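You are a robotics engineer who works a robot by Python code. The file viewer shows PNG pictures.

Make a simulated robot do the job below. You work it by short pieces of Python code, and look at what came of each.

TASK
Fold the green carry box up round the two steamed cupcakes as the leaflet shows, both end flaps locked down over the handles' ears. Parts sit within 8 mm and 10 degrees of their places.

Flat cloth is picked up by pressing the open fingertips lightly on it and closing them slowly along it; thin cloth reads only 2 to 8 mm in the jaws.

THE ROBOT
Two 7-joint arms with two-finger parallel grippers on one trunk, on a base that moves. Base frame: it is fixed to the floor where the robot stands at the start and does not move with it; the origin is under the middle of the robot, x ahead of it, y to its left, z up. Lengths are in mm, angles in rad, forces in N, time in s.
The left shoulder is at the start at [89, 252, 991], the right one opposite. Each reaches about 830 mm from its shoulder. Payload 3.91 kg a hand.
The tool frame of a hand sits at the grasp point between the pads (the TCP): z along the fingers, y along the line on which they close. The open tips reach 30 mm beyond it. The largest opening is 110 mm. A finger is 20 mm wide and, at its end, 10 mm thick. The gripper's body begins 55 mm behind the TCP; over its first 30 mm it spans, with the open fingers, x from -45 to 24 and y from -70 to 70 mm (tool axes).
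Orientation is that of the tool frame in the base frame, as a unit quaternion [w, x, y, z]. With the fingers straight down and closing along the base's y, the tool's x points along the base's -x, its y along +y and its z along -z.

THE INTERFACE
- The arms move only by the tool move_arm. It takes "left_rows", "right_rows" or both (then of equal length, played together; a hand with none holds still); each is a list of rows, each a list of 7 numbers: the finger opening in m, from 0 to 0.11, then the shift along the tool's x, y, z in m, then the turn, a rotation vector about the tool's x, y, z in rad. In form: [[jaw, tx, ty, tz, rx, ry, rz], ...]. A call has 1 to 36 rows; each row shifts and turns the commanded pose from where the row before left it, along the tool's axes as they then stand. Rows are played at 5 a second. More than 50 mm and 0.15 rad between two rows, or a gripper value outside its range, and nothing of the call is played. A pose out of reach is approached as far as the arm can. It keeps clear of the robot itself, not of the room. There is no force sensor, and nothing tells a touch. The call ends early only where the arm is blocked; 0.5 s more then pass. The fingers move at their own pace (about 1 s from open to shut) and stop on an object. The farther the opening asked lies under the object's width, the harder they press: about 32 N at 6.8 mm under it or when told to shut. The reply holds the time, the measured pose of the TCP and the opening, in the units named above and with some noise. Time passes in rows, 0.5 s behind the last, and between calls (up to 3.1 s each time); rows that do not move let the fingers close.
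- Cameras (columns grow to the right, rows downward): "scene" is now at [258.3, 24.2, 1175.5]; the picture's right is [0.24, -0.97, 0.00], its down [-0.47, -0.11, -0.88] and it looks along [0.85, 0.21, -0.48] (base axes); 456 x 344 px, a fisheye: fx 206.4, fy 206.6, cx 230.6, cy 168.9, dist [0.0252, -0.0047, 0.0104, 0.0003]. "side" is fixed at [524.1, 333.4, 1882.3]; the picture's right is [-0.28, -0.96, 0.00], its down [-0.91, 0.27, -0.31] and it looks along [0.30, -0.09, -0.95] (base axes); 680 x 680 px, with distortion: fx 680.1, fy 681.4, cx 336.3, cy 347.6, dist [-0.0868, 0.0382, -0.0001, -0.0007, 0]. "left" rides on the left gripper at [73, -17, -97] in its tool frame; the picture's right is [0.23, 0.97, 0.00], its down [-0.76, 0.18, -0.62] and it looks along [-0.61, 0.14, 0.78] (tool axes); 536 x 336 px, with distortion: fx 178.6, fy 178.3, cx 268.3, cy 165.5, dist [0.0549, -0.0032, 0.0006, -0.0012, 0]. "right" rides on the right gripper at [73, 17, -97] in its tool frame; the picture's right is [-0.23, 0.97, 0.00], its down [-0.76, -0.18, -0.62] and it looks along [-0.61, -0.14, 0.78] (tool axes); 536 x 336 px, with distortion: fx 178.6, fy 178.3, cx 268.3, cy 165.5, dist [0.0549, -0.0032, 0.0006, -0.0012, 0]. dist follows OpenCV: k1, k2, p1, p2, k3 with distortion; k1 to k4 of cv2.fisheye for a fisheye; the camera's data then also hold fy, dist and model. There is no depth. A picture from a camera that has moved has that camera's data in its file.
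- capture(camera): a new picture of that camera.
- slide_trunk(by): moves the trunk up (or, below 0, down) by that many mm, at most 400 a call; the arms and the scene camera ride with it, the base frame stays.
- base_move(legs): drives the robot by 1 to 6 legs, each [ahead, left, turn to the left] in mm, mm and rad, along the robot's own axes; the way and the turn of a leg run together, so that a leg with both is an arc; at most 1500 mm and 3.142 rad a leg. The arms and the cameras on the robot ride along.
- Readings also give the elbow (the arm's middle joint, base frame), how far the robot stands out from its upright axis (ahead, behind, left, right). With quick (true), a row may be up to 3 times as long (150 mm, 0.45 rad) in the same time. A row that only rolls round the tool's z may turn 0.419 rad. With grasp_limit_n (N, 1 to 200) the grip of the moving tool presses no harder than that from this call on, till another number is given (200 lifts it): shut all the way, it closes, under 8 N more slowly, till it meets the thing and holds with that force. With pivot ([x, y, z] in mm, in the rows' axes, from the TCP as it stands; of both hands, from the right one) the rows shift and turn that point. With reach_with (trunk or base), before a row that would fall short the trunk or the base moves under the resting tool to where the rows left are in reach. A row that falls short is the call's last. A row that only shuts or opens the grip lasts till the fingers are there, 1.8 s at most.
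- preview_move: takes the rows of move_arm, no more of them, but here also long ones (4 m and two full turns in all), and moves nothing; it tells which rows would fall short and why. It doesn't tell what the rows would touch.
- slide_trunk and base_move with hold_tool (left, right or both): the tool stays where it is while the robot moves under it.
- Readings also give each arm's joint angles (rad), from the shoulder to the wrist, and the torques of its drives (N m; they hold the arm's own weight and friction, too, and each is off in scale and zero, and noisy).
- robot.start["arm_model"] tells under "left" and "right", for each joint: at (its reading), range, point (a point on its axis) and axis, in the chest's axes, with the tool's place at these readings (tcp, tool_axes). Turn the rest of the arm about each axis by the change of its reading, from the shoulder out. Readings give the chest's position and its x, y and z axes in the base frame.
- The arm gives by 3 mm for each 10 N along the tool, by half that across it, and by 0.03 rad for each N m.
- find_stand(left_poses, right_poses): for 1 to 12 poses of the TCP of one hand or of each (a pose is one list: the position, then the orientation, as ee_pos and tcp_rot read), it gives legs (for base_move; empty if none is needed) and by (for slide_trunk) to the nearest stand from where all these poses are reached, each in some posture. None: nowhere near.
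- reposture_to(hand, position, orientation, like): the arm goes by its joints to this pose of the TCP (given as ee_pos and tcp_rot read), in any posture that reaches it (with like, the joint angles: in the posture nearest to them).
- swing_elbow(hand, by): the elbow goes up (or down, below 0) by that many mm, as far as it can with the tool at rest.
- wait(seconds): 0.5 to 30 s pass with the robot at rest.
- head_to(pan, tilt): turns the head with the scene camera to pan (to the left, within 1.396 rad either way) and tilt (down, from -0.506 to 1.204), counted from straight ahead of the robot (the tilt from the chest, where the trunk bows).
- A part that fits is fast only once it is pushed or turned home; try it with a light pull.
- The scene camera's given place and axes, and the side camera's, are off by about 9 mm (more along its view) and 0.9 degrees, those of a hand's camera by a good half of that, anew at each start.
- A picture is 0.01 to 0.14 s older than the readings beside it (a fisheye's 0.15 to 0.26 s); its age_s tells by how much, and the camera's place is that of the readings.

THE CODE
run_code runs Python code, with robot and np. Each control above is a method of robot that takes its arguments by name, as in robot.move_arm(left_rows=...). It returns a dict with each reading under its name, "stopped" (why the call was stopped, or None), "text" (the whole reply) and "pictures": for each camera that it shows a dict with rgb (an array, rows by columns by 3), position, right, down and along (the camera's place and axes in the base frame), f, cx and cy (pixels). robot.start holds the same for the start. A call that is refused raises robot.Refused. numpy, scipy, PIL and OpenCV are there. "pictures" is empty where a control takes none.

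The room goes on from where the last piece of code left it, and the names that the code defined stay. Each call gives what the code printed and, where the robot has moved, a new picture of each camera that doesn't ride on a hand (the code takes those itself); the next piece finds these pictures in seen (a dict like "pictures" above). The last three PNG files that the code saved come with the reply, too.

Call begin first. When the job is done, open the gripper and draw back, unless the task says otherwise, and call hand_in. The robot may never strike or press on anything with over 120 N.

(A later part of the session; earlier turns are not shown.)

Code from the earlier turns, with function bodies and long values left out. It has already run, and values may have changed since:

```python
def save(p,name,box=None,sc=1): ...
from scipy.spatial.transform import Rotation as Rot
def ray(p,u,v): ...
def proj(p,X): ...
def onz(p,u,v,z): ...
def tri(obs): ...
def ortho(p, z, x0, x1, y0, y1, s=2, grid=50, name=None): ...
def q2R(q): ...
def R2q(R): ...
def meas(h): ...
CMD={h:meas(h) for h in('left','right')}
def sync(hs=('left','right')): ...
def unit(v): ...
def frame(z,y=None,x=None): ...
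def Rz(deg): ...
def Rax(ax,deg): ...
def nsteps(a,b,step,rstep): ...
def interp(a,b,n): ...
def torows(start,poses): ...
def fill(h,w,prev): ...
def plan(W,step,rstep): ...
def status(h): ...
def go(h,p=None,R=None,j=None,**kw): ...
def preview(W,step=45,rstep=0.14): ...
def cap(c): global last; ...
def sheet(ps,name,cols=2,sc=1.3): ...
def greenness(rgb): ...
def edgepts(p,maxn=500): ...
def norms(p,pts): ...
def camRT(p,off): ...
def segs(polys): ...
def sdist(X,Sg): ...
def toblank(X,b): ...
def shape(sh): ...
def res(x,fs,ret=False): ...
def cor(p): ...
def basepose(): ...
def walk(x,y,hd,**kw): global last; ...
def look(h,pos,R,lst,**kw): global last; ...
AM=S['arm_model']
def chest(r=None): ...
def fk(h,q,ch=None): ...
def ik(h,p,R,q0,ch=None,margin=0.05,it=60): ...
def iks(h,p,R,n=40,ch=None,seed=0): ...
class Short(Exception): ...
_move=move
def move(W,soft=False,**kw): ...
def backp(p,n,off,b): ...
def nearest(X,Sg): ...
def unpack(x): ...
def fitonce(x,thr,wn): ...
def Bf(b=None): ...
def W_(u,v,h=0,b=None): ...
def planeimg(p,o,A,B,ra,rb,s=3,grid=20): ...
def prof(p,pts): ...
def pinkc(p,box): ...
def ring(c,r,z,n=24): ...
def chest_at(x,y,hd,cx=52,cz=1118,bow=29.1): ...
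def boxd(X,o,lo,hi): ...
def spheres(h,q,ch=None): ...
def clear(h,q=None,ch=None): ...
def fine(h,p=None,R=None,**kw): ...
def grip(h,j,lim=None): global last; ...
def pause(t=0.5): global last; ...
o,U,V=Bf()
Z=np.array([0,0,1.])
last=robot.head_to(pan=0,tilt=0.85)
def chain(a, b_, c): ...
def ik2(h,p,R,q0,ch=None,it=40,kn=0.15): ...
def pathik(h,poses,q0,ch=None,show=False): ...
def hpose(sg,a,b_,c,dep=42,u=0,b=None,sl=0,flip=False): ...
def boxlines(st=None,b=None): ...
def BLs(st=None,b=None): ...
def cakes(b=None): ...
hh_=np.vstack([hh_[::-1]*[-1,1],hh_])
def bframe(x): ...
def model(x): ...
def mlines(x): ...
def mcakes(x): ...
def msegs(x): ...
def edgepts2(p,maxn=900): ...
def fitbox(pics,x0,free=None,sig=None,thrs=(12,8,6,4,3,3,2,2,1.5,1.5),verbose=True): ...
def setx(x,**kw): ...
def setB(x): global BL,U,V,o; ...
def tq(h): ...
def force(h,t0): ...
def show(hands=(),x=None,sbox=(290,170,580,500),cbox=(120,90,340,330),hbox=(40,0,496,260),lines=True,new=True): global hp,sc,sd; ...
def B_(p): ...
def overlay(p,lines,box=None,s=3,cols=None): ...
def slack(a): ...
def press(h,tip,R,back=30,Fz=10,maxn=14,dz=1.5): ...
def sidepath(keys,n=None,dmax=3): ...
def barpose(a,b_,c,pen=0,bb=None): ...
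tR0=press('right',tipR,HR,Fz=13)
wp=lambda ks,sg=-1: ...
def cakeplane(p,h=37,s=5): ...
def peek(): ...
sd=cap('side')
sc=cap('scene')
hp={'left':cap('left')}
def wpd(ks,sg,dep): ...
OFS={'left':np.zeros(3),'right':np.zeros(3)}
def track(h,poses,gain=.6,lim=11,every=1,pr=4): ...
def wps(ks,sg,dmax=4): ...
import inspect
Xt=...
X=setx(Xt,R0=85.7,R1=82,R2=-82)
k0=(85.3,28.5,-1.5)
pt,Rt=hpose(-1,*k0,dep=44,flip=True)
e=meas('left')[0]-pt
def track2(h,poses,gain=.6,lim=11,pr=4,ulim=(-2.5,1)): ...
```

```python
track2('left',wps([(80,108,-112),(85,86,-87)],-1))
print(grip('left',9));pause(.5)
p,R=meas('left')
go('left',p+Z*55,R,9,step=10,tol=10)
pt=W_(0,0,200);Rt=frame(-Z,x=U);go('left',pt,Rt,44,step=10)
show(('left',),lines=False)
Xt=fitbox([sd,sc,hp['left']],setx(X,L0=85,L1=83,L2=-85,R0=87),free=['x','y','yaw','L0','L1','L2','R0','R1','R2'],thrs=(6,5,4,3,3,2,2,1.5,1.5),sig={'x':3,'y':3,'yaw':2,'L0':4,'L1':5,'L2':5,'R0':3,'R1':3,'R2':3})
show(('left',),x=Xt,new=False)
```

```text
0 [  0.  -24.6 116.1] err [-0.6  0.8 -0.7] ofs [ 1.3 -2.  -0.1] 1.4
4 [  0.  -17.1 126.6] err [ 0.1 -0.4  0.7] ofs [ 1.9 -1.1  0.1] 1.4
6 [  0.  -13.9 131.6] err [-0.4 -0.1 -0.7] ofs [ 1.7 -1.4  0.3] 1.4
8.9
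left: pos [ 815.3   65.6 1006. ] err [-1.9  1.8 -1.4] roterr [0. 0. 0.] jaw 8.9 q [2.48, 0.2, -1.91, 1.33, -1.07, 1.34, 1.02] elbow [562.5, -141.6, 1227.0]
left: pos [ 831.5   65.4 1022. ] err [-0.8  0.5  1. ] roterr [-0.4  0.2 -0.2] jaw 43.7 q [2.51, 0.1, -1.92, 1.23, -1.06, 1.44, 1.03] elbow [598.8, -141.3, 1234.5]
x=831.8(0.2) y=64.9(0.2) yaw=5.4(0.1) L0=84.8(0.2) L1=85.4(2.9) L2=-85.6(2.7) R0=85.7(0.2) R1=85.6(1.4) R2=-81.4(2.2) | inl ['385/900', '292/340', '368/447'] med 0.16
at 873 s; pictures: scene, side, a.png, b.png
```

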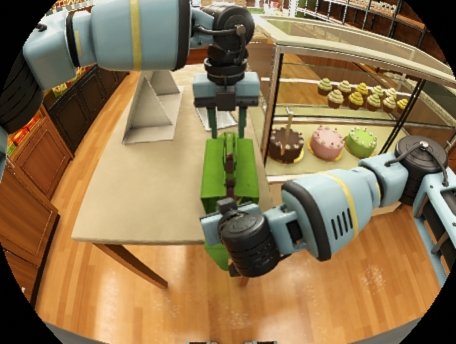

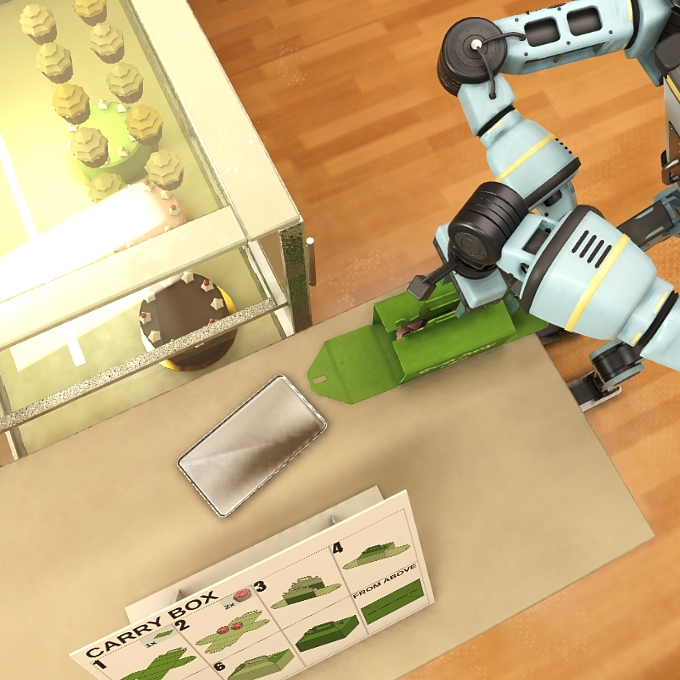

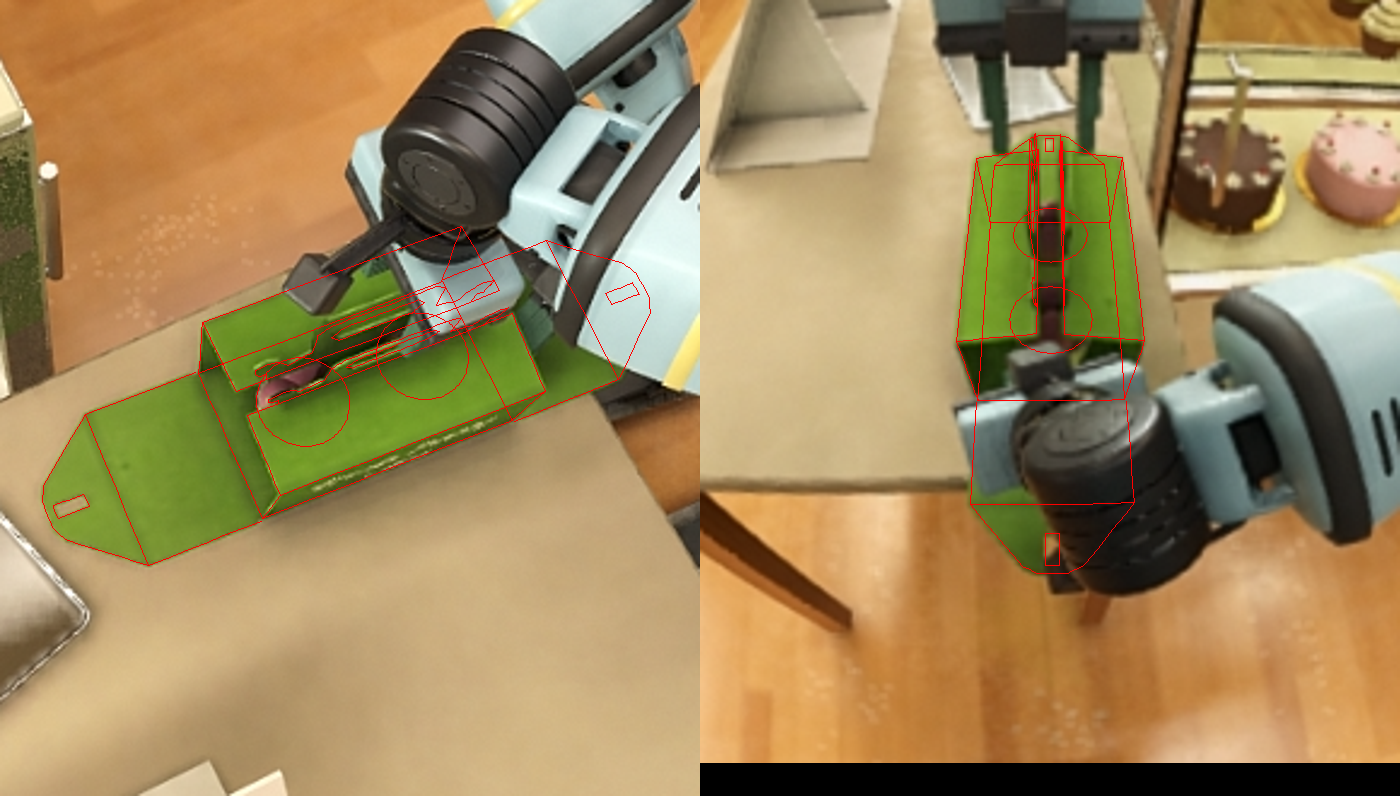

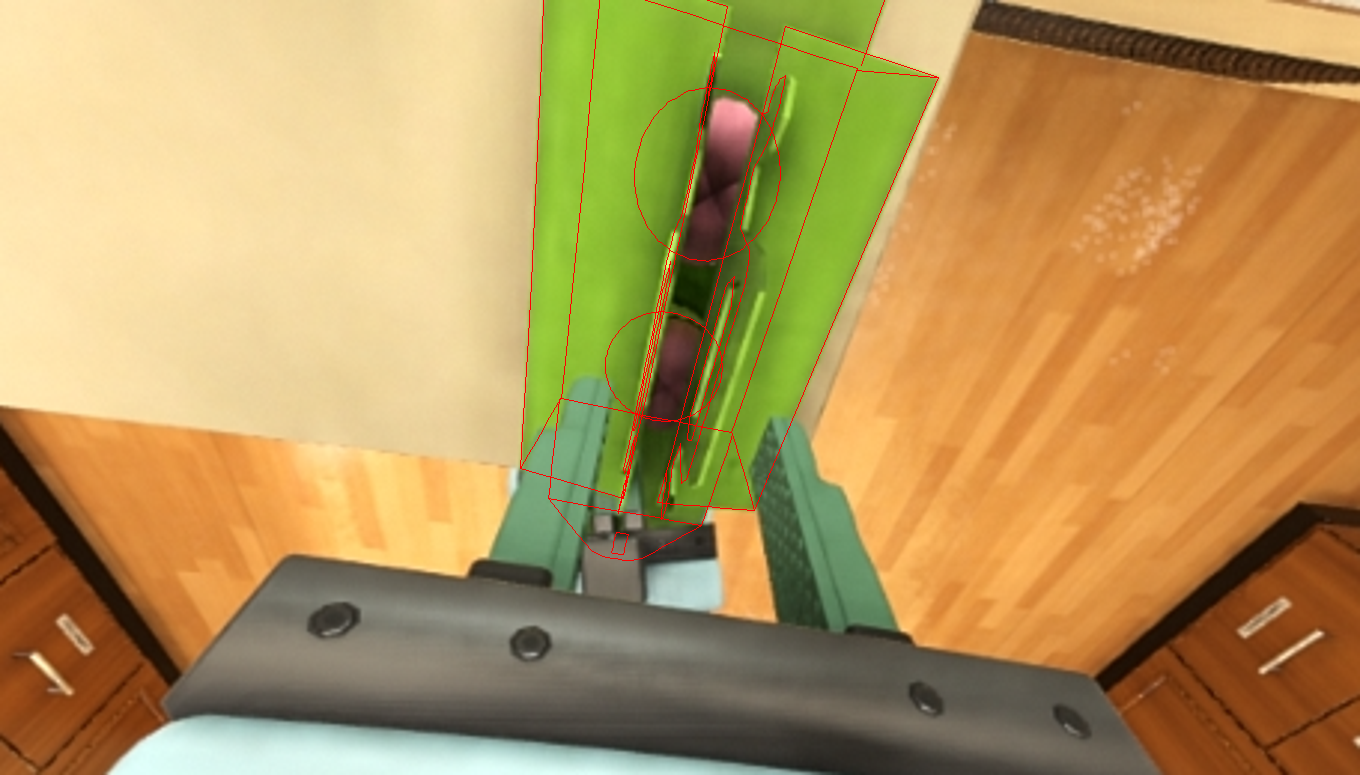

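```python
X=setx(Xt,L0=84.8,L1=85,L2=-84,R0=85.7,R1=85,R2=-84);X[:3]=[832.0,64.9,5.35];setB(X)
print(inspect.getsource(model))
for n in ['HW','WL','LD','HD']: print(n,globals()[n])
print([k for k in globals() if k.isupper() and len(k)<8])
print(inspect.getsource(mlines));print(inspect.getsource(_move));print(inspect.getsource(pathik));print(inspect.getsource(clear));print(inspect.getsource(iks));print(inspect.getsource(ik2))
```

```text
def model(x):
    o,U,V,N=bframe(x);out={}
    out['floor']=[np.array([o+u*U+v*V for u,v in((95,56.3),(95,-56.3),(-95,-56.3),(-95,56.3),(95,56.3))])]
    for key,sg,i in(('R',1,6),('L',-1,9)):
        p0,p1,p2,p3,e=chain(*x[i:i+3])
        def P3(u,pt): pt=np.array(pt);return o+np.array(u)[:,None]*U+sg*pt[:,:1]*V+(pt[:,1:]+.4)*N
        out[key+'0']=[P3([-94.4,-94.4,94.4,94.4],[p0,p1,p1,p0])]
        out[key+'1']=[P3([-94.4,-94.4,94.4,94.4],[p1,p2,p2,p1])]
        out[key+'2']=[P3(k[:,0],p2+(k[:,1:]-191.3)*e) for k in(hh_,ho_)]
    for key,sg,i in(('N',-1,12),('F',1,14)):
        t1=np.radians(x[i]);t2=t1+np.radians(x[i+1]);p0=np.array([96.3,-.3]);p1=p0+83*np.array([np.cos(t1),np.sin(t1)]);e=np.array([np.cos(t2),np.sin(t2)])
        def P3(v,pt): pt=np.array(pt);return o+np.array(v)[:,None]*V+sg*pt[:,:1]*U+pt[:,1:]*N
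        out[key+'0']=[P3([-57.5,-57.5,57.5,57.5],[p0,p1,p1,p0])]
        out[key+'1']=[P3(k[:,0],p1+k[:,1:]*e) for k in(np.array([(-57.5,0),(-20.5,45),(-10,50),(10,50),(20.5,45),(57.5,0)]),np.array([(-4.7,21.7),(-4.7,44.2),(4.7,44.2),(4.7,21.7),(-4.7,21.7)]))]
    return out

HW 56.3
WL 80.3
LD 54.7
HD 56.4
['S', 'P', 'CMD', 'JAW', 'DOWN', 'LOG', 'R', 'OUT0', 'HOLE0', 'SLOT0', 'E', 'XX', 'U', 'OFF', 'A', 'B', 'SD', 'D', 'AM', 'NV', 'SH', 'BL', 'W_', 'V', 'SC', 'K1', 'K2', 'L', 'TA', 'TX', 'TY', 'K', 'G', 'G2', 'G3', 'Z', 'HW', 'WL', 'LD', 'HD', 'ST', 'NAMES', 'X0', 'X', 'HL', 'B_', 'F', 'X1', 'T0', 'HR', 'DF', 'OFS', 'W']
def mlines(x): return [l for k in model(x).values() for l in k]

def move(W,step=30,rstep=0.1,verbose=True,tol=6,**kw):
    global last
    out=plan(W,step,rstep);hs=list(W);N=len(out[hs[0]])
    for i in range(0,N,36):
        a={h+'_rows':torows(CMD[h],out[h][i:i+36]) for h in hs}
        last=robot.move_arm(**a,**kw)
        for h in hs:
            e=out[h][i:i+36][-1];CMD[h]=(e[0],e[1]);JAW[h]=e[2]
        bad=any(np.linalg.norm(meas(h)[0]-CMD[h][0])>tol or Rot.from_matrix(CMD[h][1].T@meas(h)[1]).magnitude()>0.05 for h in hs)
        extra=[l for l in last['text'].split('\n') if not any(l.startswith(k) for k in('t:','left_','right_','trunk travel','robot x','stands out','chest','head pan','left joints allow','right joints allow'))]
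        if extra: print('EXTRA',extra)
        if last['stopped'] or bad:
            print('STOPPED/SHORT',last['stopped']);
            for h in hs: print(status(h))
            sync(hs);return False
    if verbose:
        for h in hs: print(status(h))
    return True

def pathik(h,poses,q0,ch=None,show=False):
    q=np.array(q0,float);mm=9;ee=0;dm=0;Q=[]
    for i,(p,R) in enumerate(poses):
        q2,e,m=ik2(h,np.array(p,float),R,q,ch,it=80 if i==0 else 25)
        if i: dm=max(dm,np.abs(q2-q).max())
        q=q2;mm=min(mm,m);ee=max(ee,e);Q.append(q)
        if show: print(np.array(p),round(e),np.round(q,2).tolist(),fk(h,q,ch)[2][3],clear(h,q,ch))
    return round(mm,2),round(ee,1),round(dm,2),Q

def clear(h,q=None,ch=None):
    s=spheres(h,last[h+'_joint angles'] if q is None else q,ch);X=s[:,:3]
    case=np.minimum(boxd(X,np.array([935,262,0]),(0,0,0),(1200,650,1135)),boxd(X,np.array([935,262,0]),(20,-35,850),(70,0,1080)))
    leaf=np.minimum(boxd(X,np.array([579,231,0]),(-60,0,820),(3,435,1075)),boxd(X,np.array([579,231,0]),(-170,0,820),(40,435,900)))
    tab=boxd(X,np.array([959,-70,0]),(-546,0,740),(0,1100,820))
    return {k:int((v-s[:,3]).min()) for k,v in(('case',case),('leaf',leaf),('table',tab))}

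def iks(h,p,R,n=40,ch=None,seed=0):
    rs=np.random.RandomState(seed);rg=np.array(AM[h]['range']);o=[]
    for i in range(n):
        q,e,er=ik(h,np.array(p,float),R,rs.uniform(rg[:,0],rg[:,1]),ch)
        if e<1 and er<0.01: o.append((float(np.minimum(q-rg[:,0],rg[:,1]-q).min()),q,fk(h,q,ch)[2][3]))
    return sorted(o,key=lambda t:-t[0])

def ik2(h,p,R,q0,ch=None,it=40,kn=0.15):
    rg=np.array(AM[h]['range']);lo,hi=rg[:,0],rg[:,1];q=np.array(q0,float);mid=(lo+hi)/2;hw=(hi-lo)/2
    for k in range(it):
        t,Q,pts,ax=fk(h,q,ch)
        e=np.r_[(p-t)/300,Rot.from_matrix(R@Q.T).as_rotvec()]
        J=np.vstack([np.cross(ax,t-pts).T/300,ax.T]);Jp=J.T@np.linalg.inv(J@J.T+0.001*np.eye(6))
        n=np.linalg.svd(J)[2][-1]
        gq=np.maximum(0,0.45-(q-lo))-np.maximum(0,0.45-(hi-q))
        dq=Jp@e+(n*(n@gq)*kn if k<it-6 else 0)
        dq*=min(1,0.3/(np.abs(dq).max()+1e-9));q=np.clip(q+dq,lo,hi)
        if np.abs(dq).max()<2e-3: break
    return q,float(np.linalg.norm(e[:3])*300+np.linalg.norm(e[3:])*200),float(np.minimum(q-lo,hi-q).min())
at 873 s; pictures: none, as the robot has not moved
```

```python
print(np.round(hh_-[0,191.3],1).tolist())
from PIL import Image, ImageDraw
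def sideview(states,name='a.png',hc=79.6,sc_=7,extra=[]):
    im=Image.new('RGB',(1100,1000),'white');d=ImageDraw.Draw(im)
    T=lambda q:((q[0]-20)*sc_,1000-(q[1]-20)*sc_)
    for g in range(20,180,10):
        d.line([T((g,20)),T((g,170))],fill=(230,230,230));d.line([T((20,g)),T((180,g))],fill=(230,230,230));d.text(T((g,23)),str(g),fill='black');d.text(T((21,g)),str(g),fill='black')
    d.line([T((a,b-191.3+hc)) for a,b in hh_],fill='green',width=2)
    d.line([T((0,hc)),T((94.4,hc)),T((94.4,0))],fill='green',width=2)
    for a,b in states:
        t1=np.radians(a);t2=t1+np.radians(b);p0=np.array([96.3,-.3]);p1=p0+83*np.array([np.cos(t1),np.sin(t1)]);e=np.array([np.cos(t2),np.sin(t2)])
        d.line([T(p0),T(p1),T(p1+21.7*e)],fill='blue',width=5);d.line([T(p1+44.2*e),T(p1+50*e)],fill='blue',width=5);d.line([T(p1+21.7*e),T(p1+44.2*e)],fill='red')
    for l in extra: d.line([T(q) for q in l],fill='black')
    im.save(name)
sideview([(90,20),(90,35),(90,50),(90,70),(90,80)])
```

```text
[[-73.1, 0.0], [-74.6, 11.1], [-79.3, 10.9], [-82.6, 18.1], [-83.3, 25.8], [-75.4, 29.4], [-67.4, 25.5], [-60.5, 13.4], [-43.7, 19.5], [-43.8, 48.5], [-35.9, 56.3], [-0.0, 56.5], [0.0, 56.5], [35.9, 56.3], [43.8, 48.5], [43.7, 19.5], [60.5, 13.4], [67.4, 25.5], [75.4, 29.4], [83.3, 25.8], [82.6, 18.1], [79.3, 10.9], [74.6, 11.1], [73.1, 0.0]]
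at 873 s; pictures: a.png
```

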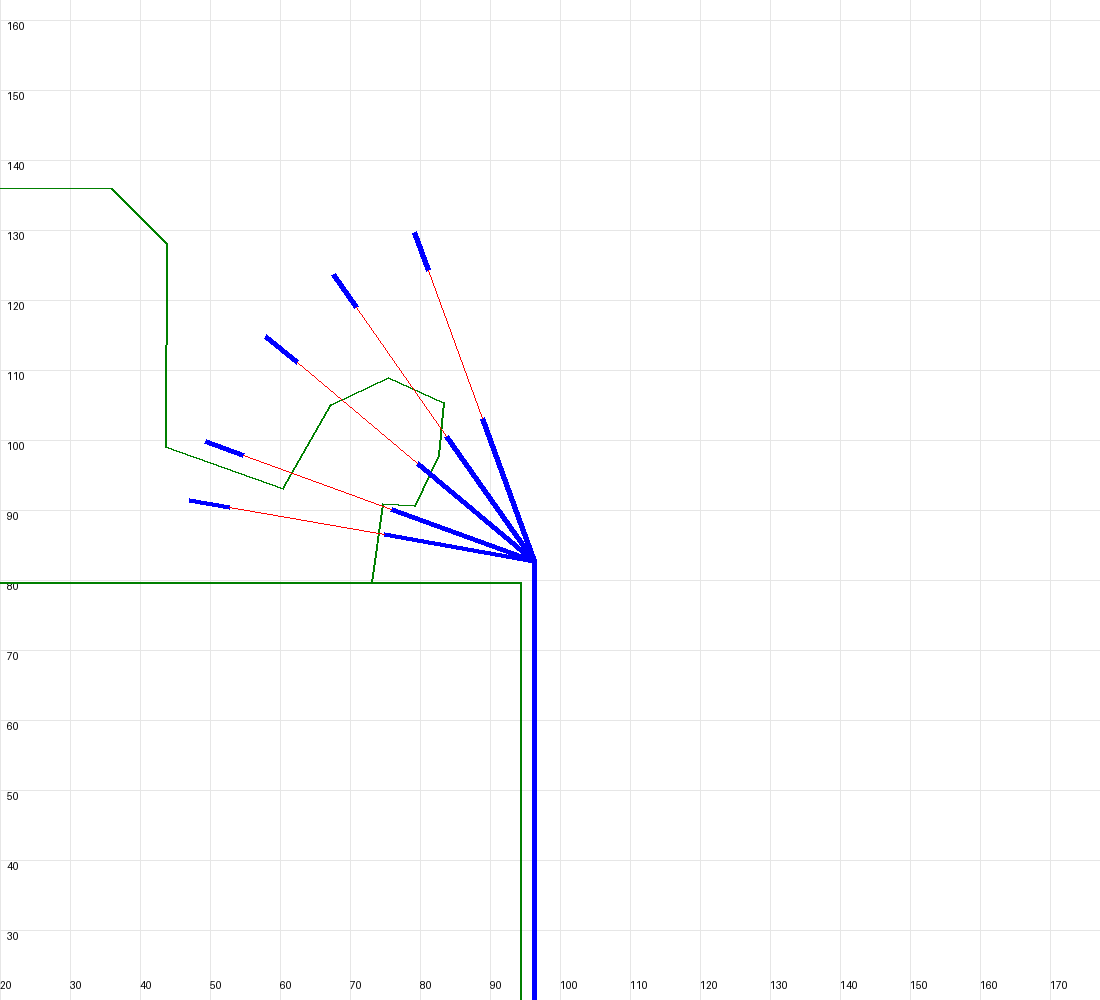

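```python
print(AM['left']['range'],AM['right']['range'])
DFv=frame(-Z,x=U)
pt=W_(0,0,165);go('left',pt,DFv,44,step=10);e=meas('left')[0]-pt
pt=W_(0,0,131);go('left',pt-e*.8,DFv,44,step=8);print(B_(meas('left')[0]))
go('left',None,None,22);print(grip('left',10,32));print(grip('left',0,32))
OFS['left'][:]=-e*.8
tL0=tq('left')
track2('left',[(W_(0,0,h),DFv) for h in (129,127,125,124,123.6)],pr=1)
print(force('left',tL0),force('right',tR0))
X=setx(X,L0=90,L1=90,L2=-90,R0=90,R1=90,R2=-90)
show(('left','right'))
```

```text
[[-1.15192, 2.96706], [-0.40143, 2.56563], [-2.56563, 2.56563], [0.03491, 2.51327], [-2.86234, 2.86234], [-2.00713, 2.00713], [-3.00197, 3.00197]] [[-1.15192, 2.96706], [-0.40143, 2.56563], [-2.56563, 2.56563], [0.03491, 2.51327], [-2.86234, 2.86234], [-2.00713, 2.00713], [-3.00197, 3.00197]]
left: pos [830.3  65.1 985.7] err [-1.7  0.2 -0.3] roterr [-0.4  0.1 -0.1] jaw 43.7 q [2.48, 0.09, -1.97, 1.26, -1.08, 1.36, 1.04] elbow [597.9, -134.2, 1220.0]
left: pos [832.2  65.4 951. ] err [-1.2  0.7 -1.2] roterr [-0.4  0.2 -0.1] jaw 43.7 q [2.43, 0.09, -2.0, 1.28, -1.11, 1.31, 1.06] elbow [599.1, -130.8, 1203.8]
[  0.5   0.2 130. ]
left: pos [832.5  65.7 951. ] err [-0.9  1.  -1.2] roterr [-0.2 -0.  -0.2] jaw 21.6 q [2.43, 0.08, -2.0, 1.27, -1.11, 1.32, 1.05] elbow [598.2, -128.1, 1203.8]
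9.2
3.3
0 [  0.   0. 129.] err [ 1.  -0.6  0.4] ofs [ 0.8  0.2 -0. ] 3.0
1 [  0.   0. 127.] err [-0.1  1.7 -1. ] ofs [ 0.8 -0.8  0.6] 3.0
2 [  0.   0. 125.] err [-0.7  0.6  1.9] ofs [ 1.2 -1.2 -0.5] 3.0
3 [  0.   0. 124.] err [0.6 1.2 0.4] ofs [ 0.9 -1.9 -0.8] 3.0
4 [  0.    0.  123.6] err [0.6 0.8 0.6] ofs [ 0.5 -2.4 -1.1] 3.0
[-0.6 -4.  -1.3] [  0.8  -0.6 -12.9]
at 880 s; pictures: scene, side, a.png, b.png, c.png
```

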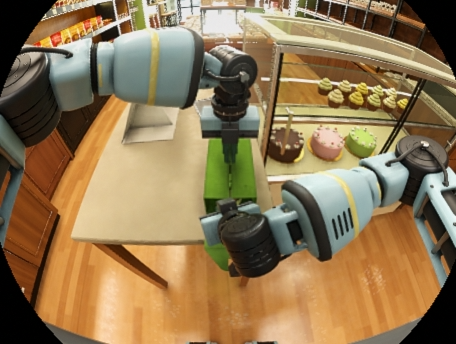

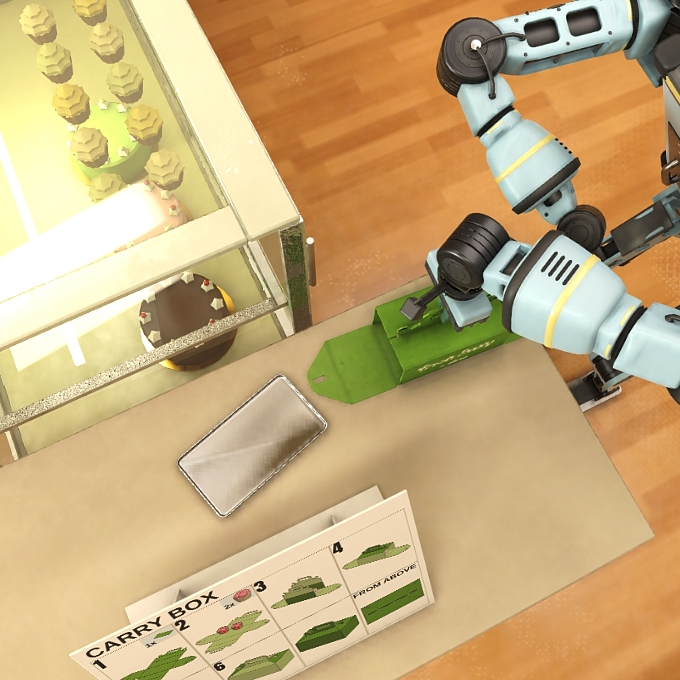

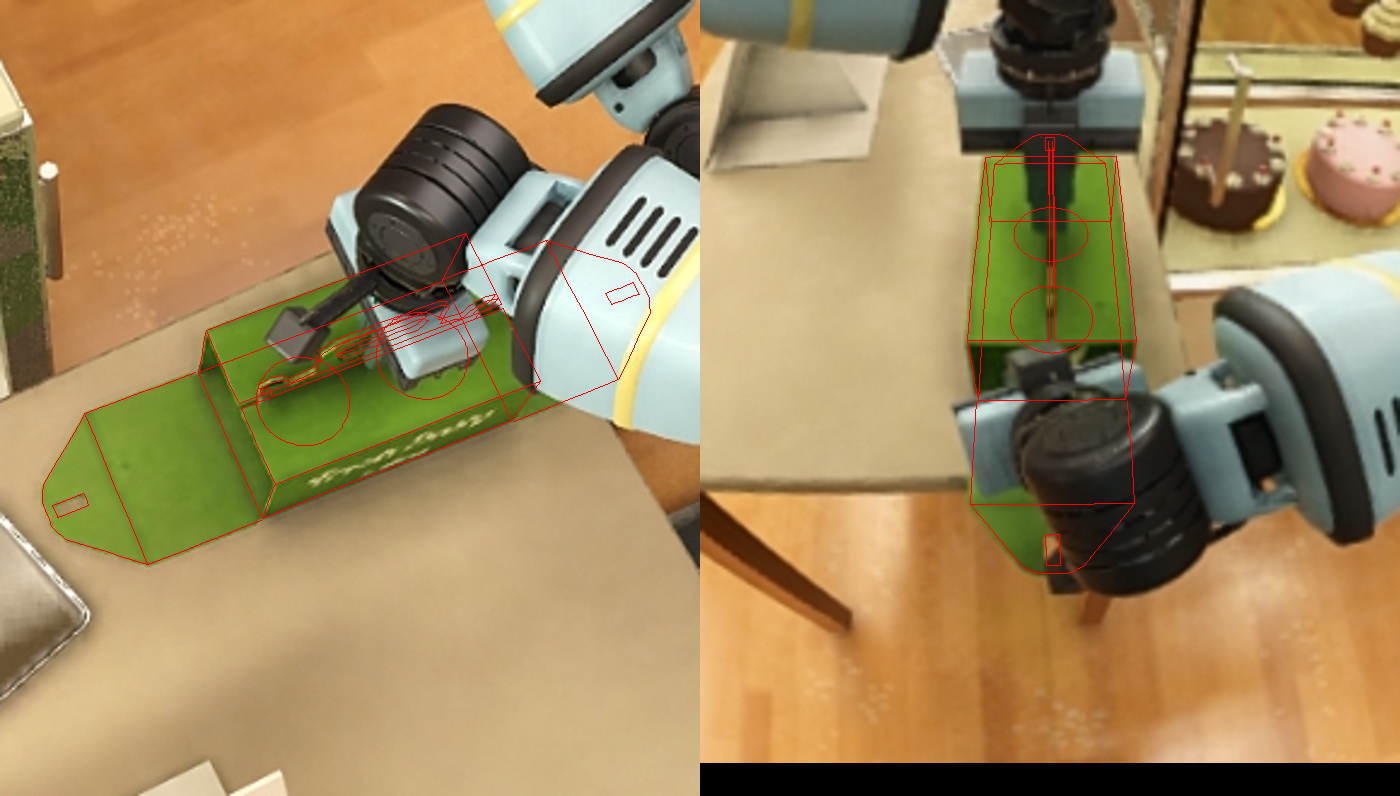

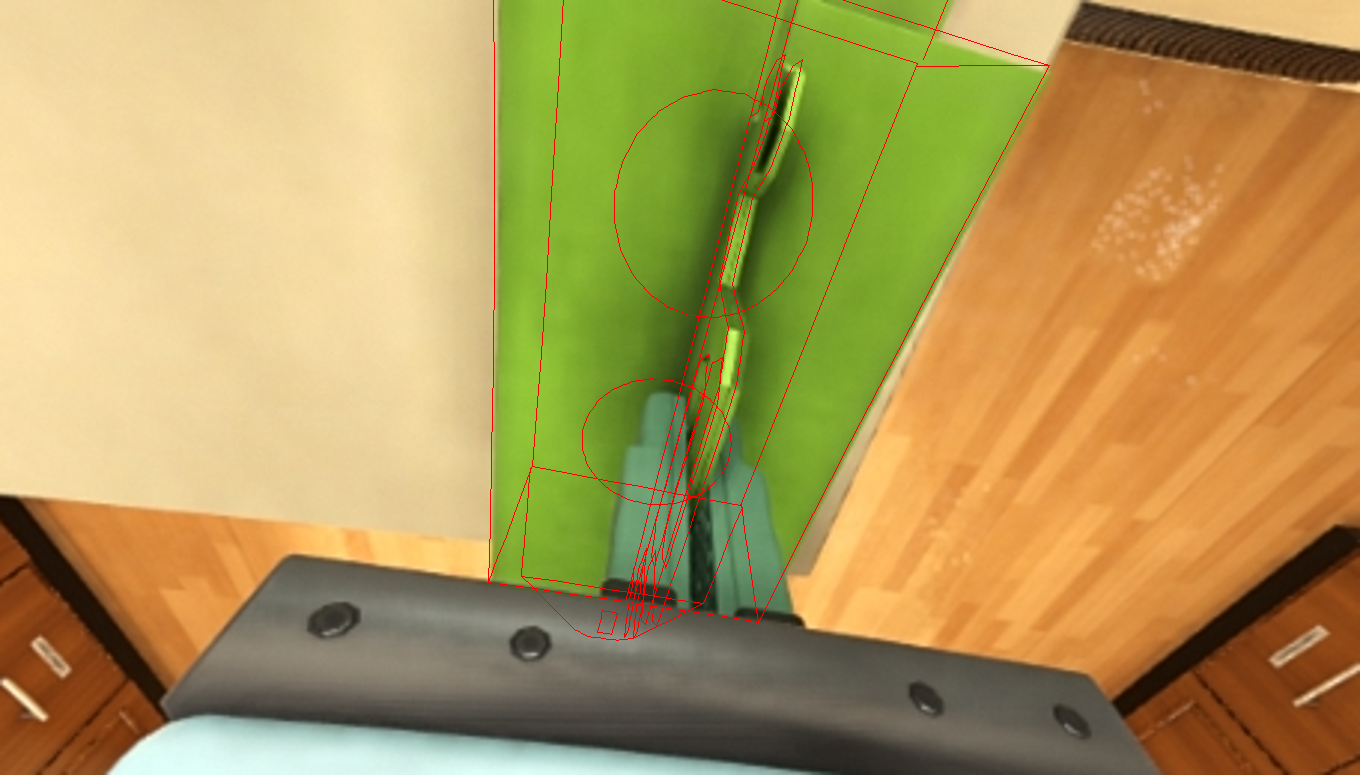

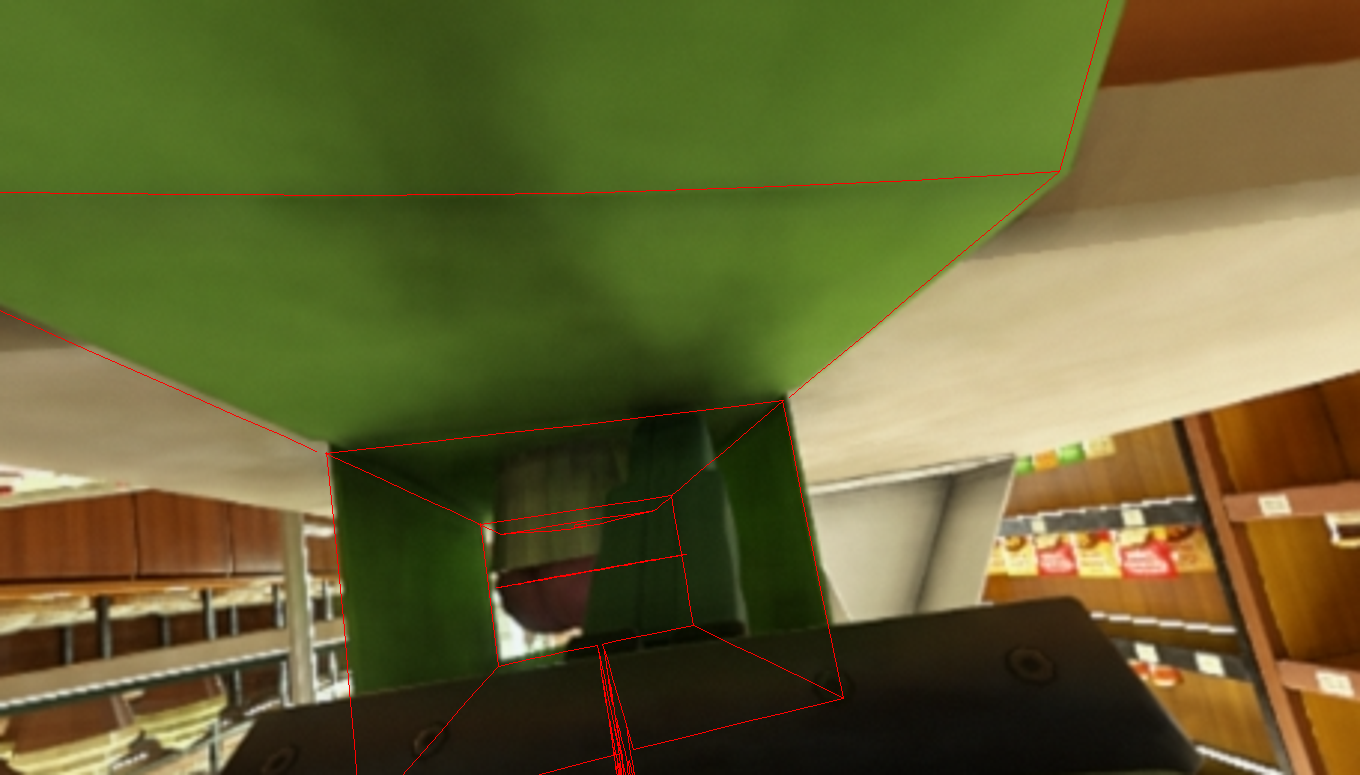

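```python
def Rw(psi,phi,roll=0):
    ps,ph=np.radians([psi,phi]);z=np.cos(ph)*(np.cos(ps)*U-np.sin(ps)*V)-np.sin(ph)*Z
    return frame(z,x=Z)@Rot.from_rotvec([0,0,np.radians(roll)]).as_matrix()
def endpt(a,b,s,sg=-1):
    # point on end panel (mid-plane), s = distance from flap crease (neg: on wall); returns (u,h), outward normal
    t1=np.radians(a);t2=t1+np.radians(b);p1=np.array([96.3,-.3])+83*np.array([np.cos(t1),np.sin(t1)])
    t=t2 if s>0 else t1;e=np.array([np.cos(t),np.sin(t)]);q=p1+s*e;n=np.array([e[1],-e[0]])
    return np.array([sg*q[0],q[1]]),np.array([sg*n[0],n[1]])
TIPV=np.array([[x,y,30.] for x in(-10,10) for y in(-10,10)])
def pushpose(a,b,s,v,R,gap=0):
    q,n=endpt(a,b,s);N=n[0]*U+n[1]*Z;c=W_(q[0],v,q[1])+N*(1+gap)
    Vx=TIPV@R.T;d=Vx@N;w=np.exp(-(d-d.min())/2.);m=(Vx*w[:,None]).sum(0)/w.sum();m=m+N*(d.min()-m@N)
    return c-m,R
qr=last['right_joint angles'];t,Q,pts,ax=fk('right',qr);print([np.round(np.linalg.norm(p-t)) for p in pts])
for roll in (0,90,-90,180):
    p,R=pushpose(0,0,12,20,Rw(65,0,roll),gap=8)
    s=iks('right',p,R,n=20)
    print(roll,B_(p),[(round(m,2),np.round(q,2).tolist(),np.round(el).tolist()) for m,q,el in s[:3]])
```

```text
[np.float64(507.0), np.float64(539.0), np.float64(486.0), np.float64(404.0), np.float64(308.0), np.float64(190.0), np.float64(135.0)]
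0 [-204.    47.2  -19.3] [(0.4, [0.43, 0.68, -0.74, 2.11, -1.11, 0.25, -1.61], [1324.0, -380.0, 832.0]), (0.4, [0.92, 0.88, -1.35, 2.11, -2.04, -0.25, -0.5], [1361.0, -278.0, 893.0]), (0.4, [0.5, 0.73, -0.83, 2.11, -0.86, 0.18, -1.82], [1335.0, -362.0, 842.0])]
90 [-204.    47.2  -19.3] [(0.4, [0.79, 0.86, -1.19, 2.11, 0.8, 0.17, -1.81], [1358.0, -302.0, 878.0]), (0.4, [0.63, 0.8, -0.99, 2.11, -0.12, 0.12, -0.95], [1348.0, -333.0, 859.0]), (0.4, [0.84, 0.87, -1.25, 2.11, 0.94, 0.2, -1.93], [1359.0, -293.0, 884.0])]
-90 [-204.    47.2  -19.3] [(0.4, [0.36, 0.6, -0.63, 2.11, 1.86, -0.35, 0.09], [1308.0, -402.0, 821.0]), (0.4, [0.25, 0.45, -0.46, 2.11, 1.68, -0.54, 0.18], [1269.0, -439.0, 803.0]), (0.4, [0.81, 0.86, -1.21, 2.11, 0.87, 0.18, 1.27], [1358.0, -298.0, 880.0])]
180 [-204.    47.2  -19.3] [(0.4, [0.12, 0.04, -0.15, 2.11, 1.46, -0.99, -1.4], [1152.0, -497.0, 786.0]), (0.4, [0.9, 0.88, -1.32, 2.11, 1.07, 0.24, -0.47], [1360.0, -282.0, 890.0]), (0.4, [0.76, 0.85, -1.16, 2.11, 0.7, 0.16, -0.15], [1356.0, -307.0, 875.0])]
at 880 s; pictures: none, as the robot has not moved
```

```python
from scipy.spatial.transform import Slerp
def interp(keys,step=20,rstep=.12):
    out=[keys[0]]
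    for (p0,R0),(p1,R1) in zip(keys[:-1],keys[1:]):
        rv=Rot.from_matrix(R0.T@R1).as_rotvec();n=max(1,int(np.ceil(max(np.linalg.norm(p1-p0)/step,np.linalg.norm(rv)/rstep))))
        out+=[(p0+(p1-p0)*i/n,R0@Rot.from_rotvec(rv*i/n).as_matrix()) for i in range(1,n+1)]
    return out
pR,RR=meas('right')
for psi in (50,70,85,95):
    k=[(pR,RR),(pR-RR[:,2]*90+Z*5,RR),(W_(-190,110,100),Rw(psi,30)),(W_(-205,130,-15),Rw(psi,5))]
    sw=[pushpose(a,0,12,20,Rw(psi,5+20*min(1,a/50))) for a in range(0,91,10)]+[pushpose(87,b,32,15,Rw(psi,25+b/70*15)) for b in (20,40,60,75)]
    P_=interp(k+sw);r=pathik('right',P_,qr);print(psi,r[:3])
    for i in list(range(0,len(P_),6))+[-1]: print('  ',B_(P_[i][0]),np.round(r[3][i],2).tolist(),clear('right',r[3][i]))
```

```text
50 (0.0, 97.9, np.float64(0.3))
   [-101.2  -18.7   29.1] [2.19, 0.18, -2.08, 2.12, -2.6, 1.27, -1.2] {'case': 241, 'leaf': 310, 'table': 4}
   [-163.2    7.9   96.8] [2.31, 0.26, -1.95, 2.4, -2.43, 1.42, -1.05] {'case': 288, 'leaf': 374, 'table': 67}
   [-170.2   34.5   97.6] [2.13, 0.52, -1.78, 2.47, -2.4, 1.32, -0.65] {'case': 305, 'leaf': 375, 'table': 49}
   [-177.2   61.2   98.5] [1.92, 0.76, -1.62, 2.51, -2.43, 1.17, -0.21] {'case': 282, 'leaf': 383, 'table': 55}
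   [-184.2   87.8   99.3] [1.59, 0.98, -1.38, 2.51, -2.53, 1.0, 0.28] {'case': 238, 'leaf': 409, 'table': 51}
   [-192.5  113.3   80.8] [0.81, 1.03, -0.82, 2.51, -2.74, 0.79, 0.57] {'case': 254, 'leaf': 460, 'table': 39}
   [-206.2  112.7  -13.7] [0.22, 0.79, -0.59, 2.27, -2.43, 0.05, -0.3] {'case': 299, 'leaf': 466, 'table': 8}
   [-212.9   38.6   27.9] [0.1, 0.19, -0.41, 2.44, -2.53, 0.77, -0.57] {'case': 314, 'leaf': 424, 'table': 14}
   [-141.7   37.6   96.9] [0.56, 0.05, -0.38, 2.45, -2.66, 1.39, -0.26] {'case': 246, 'leaf': 369, 'table': 76}
   [-87.3  22.  121. ] [1.12, 0.27, -0.65, 2.23, -2.49, 1.57, 0.21] {'case': 203, 'leaf': 322, 'table': 97}
   [-87.3  22.  121. ] [1.12, 0.27, -0.65, 2.23, -2.49, 1.57, 0.21] {'case': 203, 'leaf': 322, 'table': 97}
70 (0.01, 0.9, np.float64(0.23))
   [-101.2  -18.7   29.1] [2.19, 0.18, -2.08, 2.12, -2.6, 1.27, -1.2] {'case': 241, 'leaf': 310, 'table': 4}
   [-163.3    8.3   96.8] [2.31, 0.27, -1.94, 2.4, -2.41, 1.41, -1.07] {'case': 288, 'leaf': 375, 'table': 67}
   [-170.9   37.3   97.7] [2.16, 0.55, -1.76, 2.43, -2.23, 1.23, -0.76] {'case': 305, 'leaf': 377, 'table': 52}
   [-178.6   66.4   98.6] [1.98, 0.83, -1.62, 2.45, -2.09, 0.97, -0.44] {'case': 284, 'leaf': 391, 'table': 71}
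   [-186.2   95.5   99.5] [1.77, 1.08, -1.52, 2.48, -2.04, 0.65, -0.07] {'case': 277, 'leaf': 419, 'table': 88}
   [-197.5  120.    42.5] [1.38, 1.22, -1.54, 2.37, -2.31, 0.05, 0.11] {'case': 284, 'leaf': 450, 'table': 25}
   [-203.1   81.3  -11.2] [1.11, 1.02, -1.49, 2.16, -2.29, -0.23, -0.14] {'case': 297, 'leaf': 428, 'table': -12}
   [-189.9   46.3   61.4] [0.87, 0.81, -0.86, 2.4, -2.24, 0.65, -0.06] {'case': 288, 'leaf': 396, 'table': 42}
   [-113.9   39.4  117. ] [1.2, 0.7, -0.84, 2.24, -2.02, 0.9, -0.04] {'case': 216, 'leaf': 336, 'table': 96}
   [-84.5  27.  121. ] [1.42, 0.58, -0.92, 2.1, -1.98, 1.18, 0.03] {'case': 189, 'leaf': 308, 'table': 97}
85 (0.12, 1.2, np.float64(0.29))
   [-101.2  -18.7   29.1] [2.19, 0.18, -2.08, 2.12, -2.6, 1.27, -1.2] {'case': 241, 'leaf': 310, 'table': 4}
   [-163.3    8.5   96.8] [2.32, 0.27, -1.94, 2.39, -2.39, 1.4, -1.08] {'case': 288, 'leaf': 375, 'table': 67}
   [-171.3   39.    97.8] [2.19, 0.56, -1.76, 2.39, -2.1, 1.18, -0.87] {'case': 304, 'leaf': 379, 'table': 54}
   [-179.3   69.4   98.7] [2.04, 0.84, -1.64, 2.37, -1.8, 0.9, -0.71] {'case': 272, 'leaf': 392, 'table': 76}
   [-187.3   99.9   99.7] [1.86, 1.09, -1.59, 2.36, -1.48, 0.59, -0.61] {'case': 267, 'leaf': 418, 'table': 84}
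   [-200.   123.3   23.3] [1.15, 1.15, -1.27, 2.17, -0.64, 0.43, -1.66] {'case': 285, 'leaf': 445, 'table': 6}
   [-196.2   66.5   -9.9] [1.0, 0.92, -1.21, 2.02, -0.53, 0.43, -1.89] {'case': 281, 'leaf': 406, 'table': -19}
   [-170.8   50.4   75.5] [2.16, 0.87, -2.12, 2.25, -0.73, 0.06, -1.15] {'case': 253, 'leaf': 376, 'table': 55}
   [-104.6   36.3  135.2] [2.34, 0.76, -2.07, 2.07, -0.66, 0.25, -0.99] {'case': 188, 'leaf': 320, 'table': 113}
   [-81.1  30.2 120.9] [2.49, 0.59, -2.2, 1.96, -0.72, 0.32, -0.81] {'case': 166, 'leaf': 299, 'table': 97}
95 (0.12, 1.3, np.float64(0.2))
   [-101.2  -18.7   29.1] [2.19, 0.18, -2.08, 2.12, -2.6, 1.27, -1.2] {'case': 241, 'leaf': 310, 'table': 4}
   [-163.4    8.8   96.8] [2.32, 0.27, -1.94, 2.39, -2.38, 1.39, -1.09] {'case': 288, 'leaf': 376, 'table': 67}
   [-171.8   40.7   97.8] [2.21, 0.57, -1.76, 2.36, -2.0, 1.14, -0.95] {'case': 303, 'leaf': 381, 'table': 55}
   [-180.2   72.7   98.8] [2.06, 0.84, -1.65, 2.3, -1.6, 0.89, -0.9] {'case': 263, 'leaf': 394, 'table': 80}
   [-188.6  104.7   99.8] [1.85, 1.08, -1.58, 2.27, -1.13, 0.66, -0.93] {'case': 257, 'leaf': 420, 'table': 81}
   [-202.5  126.7    4.2] [1.19, 1.08, -1.33, 2.0, -0.47, 0.69, -1.88] {'case': 274, 'leaf': 445, 'table': -7}
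   [-188.6   50.6   -8.6] [1.2, 0.85, -1.36, 1.9, -0.48, 0.59, -1.88] {'case': 259, 'leaf': 387, 'table': -20}
   [-152.    52.    85.3] [1.93, 0.89, -1.78, 2.09, -0.79, 0.44, -1.17] {'case': 220, 'leaf': 359, 'table': 64}
   [-90.5  35.3 133.6] [2.16, 0.74, -1.81, 1.91, -0.8, 0.6, -0.97] {'case': 162, 'leaf': 305, 'table': 111}
   [-78.3  31.8 120.9] [2.24, 0.66, -1.89, 1.85, -0.87, 0.64, -0.88] {'case': 152, 'leaf': 293, 'table': 97}
at 880 s; pictures: none, as the robot has not moved
```

```python
OFS['left'][1]=-1.0;go('left',W_(0,0,123.6)+OFS['left'],DFv,tol=9)
pc,Rc=CMD['right']
go('right',pc+Z*10,Rc,step=4,tol=10)
go('right',pc+Z*12-Rc[:,2]*90,Rc,step=15)
psi=82
move({'right':[(W_(-190,120,100),Rw(psi,30),0)]},step=20,rstep=.08)
show(('left','right'),hbox=(0,0,536,336))
```

```text
Traceback (most recent call last):
  File "code18", line 5, in move
    ok=_move(W,**kw)
  File "code8", line 5, in move
    out=plan(W,step,rstep);hs=list(W);N=len(out[hs[0]])
  File "code5", line 41, in plan
    for h in hs: out[h]+=interp(cur[h],t[h],n);cur[h]=t[h]
                         ~~~~~~^^^^^^^^^^^^^^^
  File "code87", line 5, in interp
    for (p0,R0),(p1,R1) in zip(keys[:-1],keys[1:]):
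        ^^^^^^^
ValueError: too many values to unpack (expected 2)
at 880 s; pictures: none, as the robot has not moved
```

```python
poseline=interp
def interp(a,b,n):
    rv=Rot.from_matrix(a[1].T@b[1]).as_rotvec()
    return [(a[0]+(b[0]-a[0])*i/n,a[1]@Rot.from_rotvec(rv*i/n).as_matrix(),a[2]+(b[2]-a[2])*i/n) for i in range(1,n+1)]
OFS['left'][1]=-1.0;go('left',W_(0,0,123.6)+OFS['left'],DFv,tol=9)
pc,Rc=CMD['right']
go('right',pc+Z*10,Rc,step=4,tol=10)
go('right',pc+Z*12-Rc[:,2]*90,Rc,step=15)
psi=82
move({'right':[(W_(-190,120,100),Rw(psi,30),0)]},step=20,rstep=.08)
show(('left','right'),hbox=(0,0,536,336))
```

```text
left: pos [830.9  65.8 943.2] err [-1.6  1.9 -0.3] roterr [-0.2 -0.   0.1] jaw 3.0 q [2.42, 0.09, -2.0, 1.28, -1.12, 1.3, 1.06] elbow [598.5, -124.2, 1201.5]
right: pos [823.7 -38.2 852.8] err [-0.3 -0.8 -2.4] roterr [ 0.1 -0.1  0.2] jaw 0.1 q [2.0, 0.28, -1.88, 2.12, -2.62, 1.38, -1.42] elbow [1163.5, -71.8, 1070.5]
right: pos [850.6 -97.2 918.8] err [-0.6 -2.2 -2.1] roterr [ 0.1 -0.1  0.2] jaw 0.1 q [2.09, 0.3, -1.78, 2.39, -2.48, 1.59, -1.34] elbow [1169.6, -66.6, 1102.8]
right: pos [ 970.5 -114.9  919.3] err [ 1.3 -1.8 -1.7] roterr [ 0.2 -0.3 -0. ] jaw 0.1 q [1.42, 1.18, -1.19, 2.39, -1.47, 0.6, -0.5] elbow [1412.6, -244.6, 1023.8]
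at 890 s; pictures: scene, side, a.png, b.png, c.png
```

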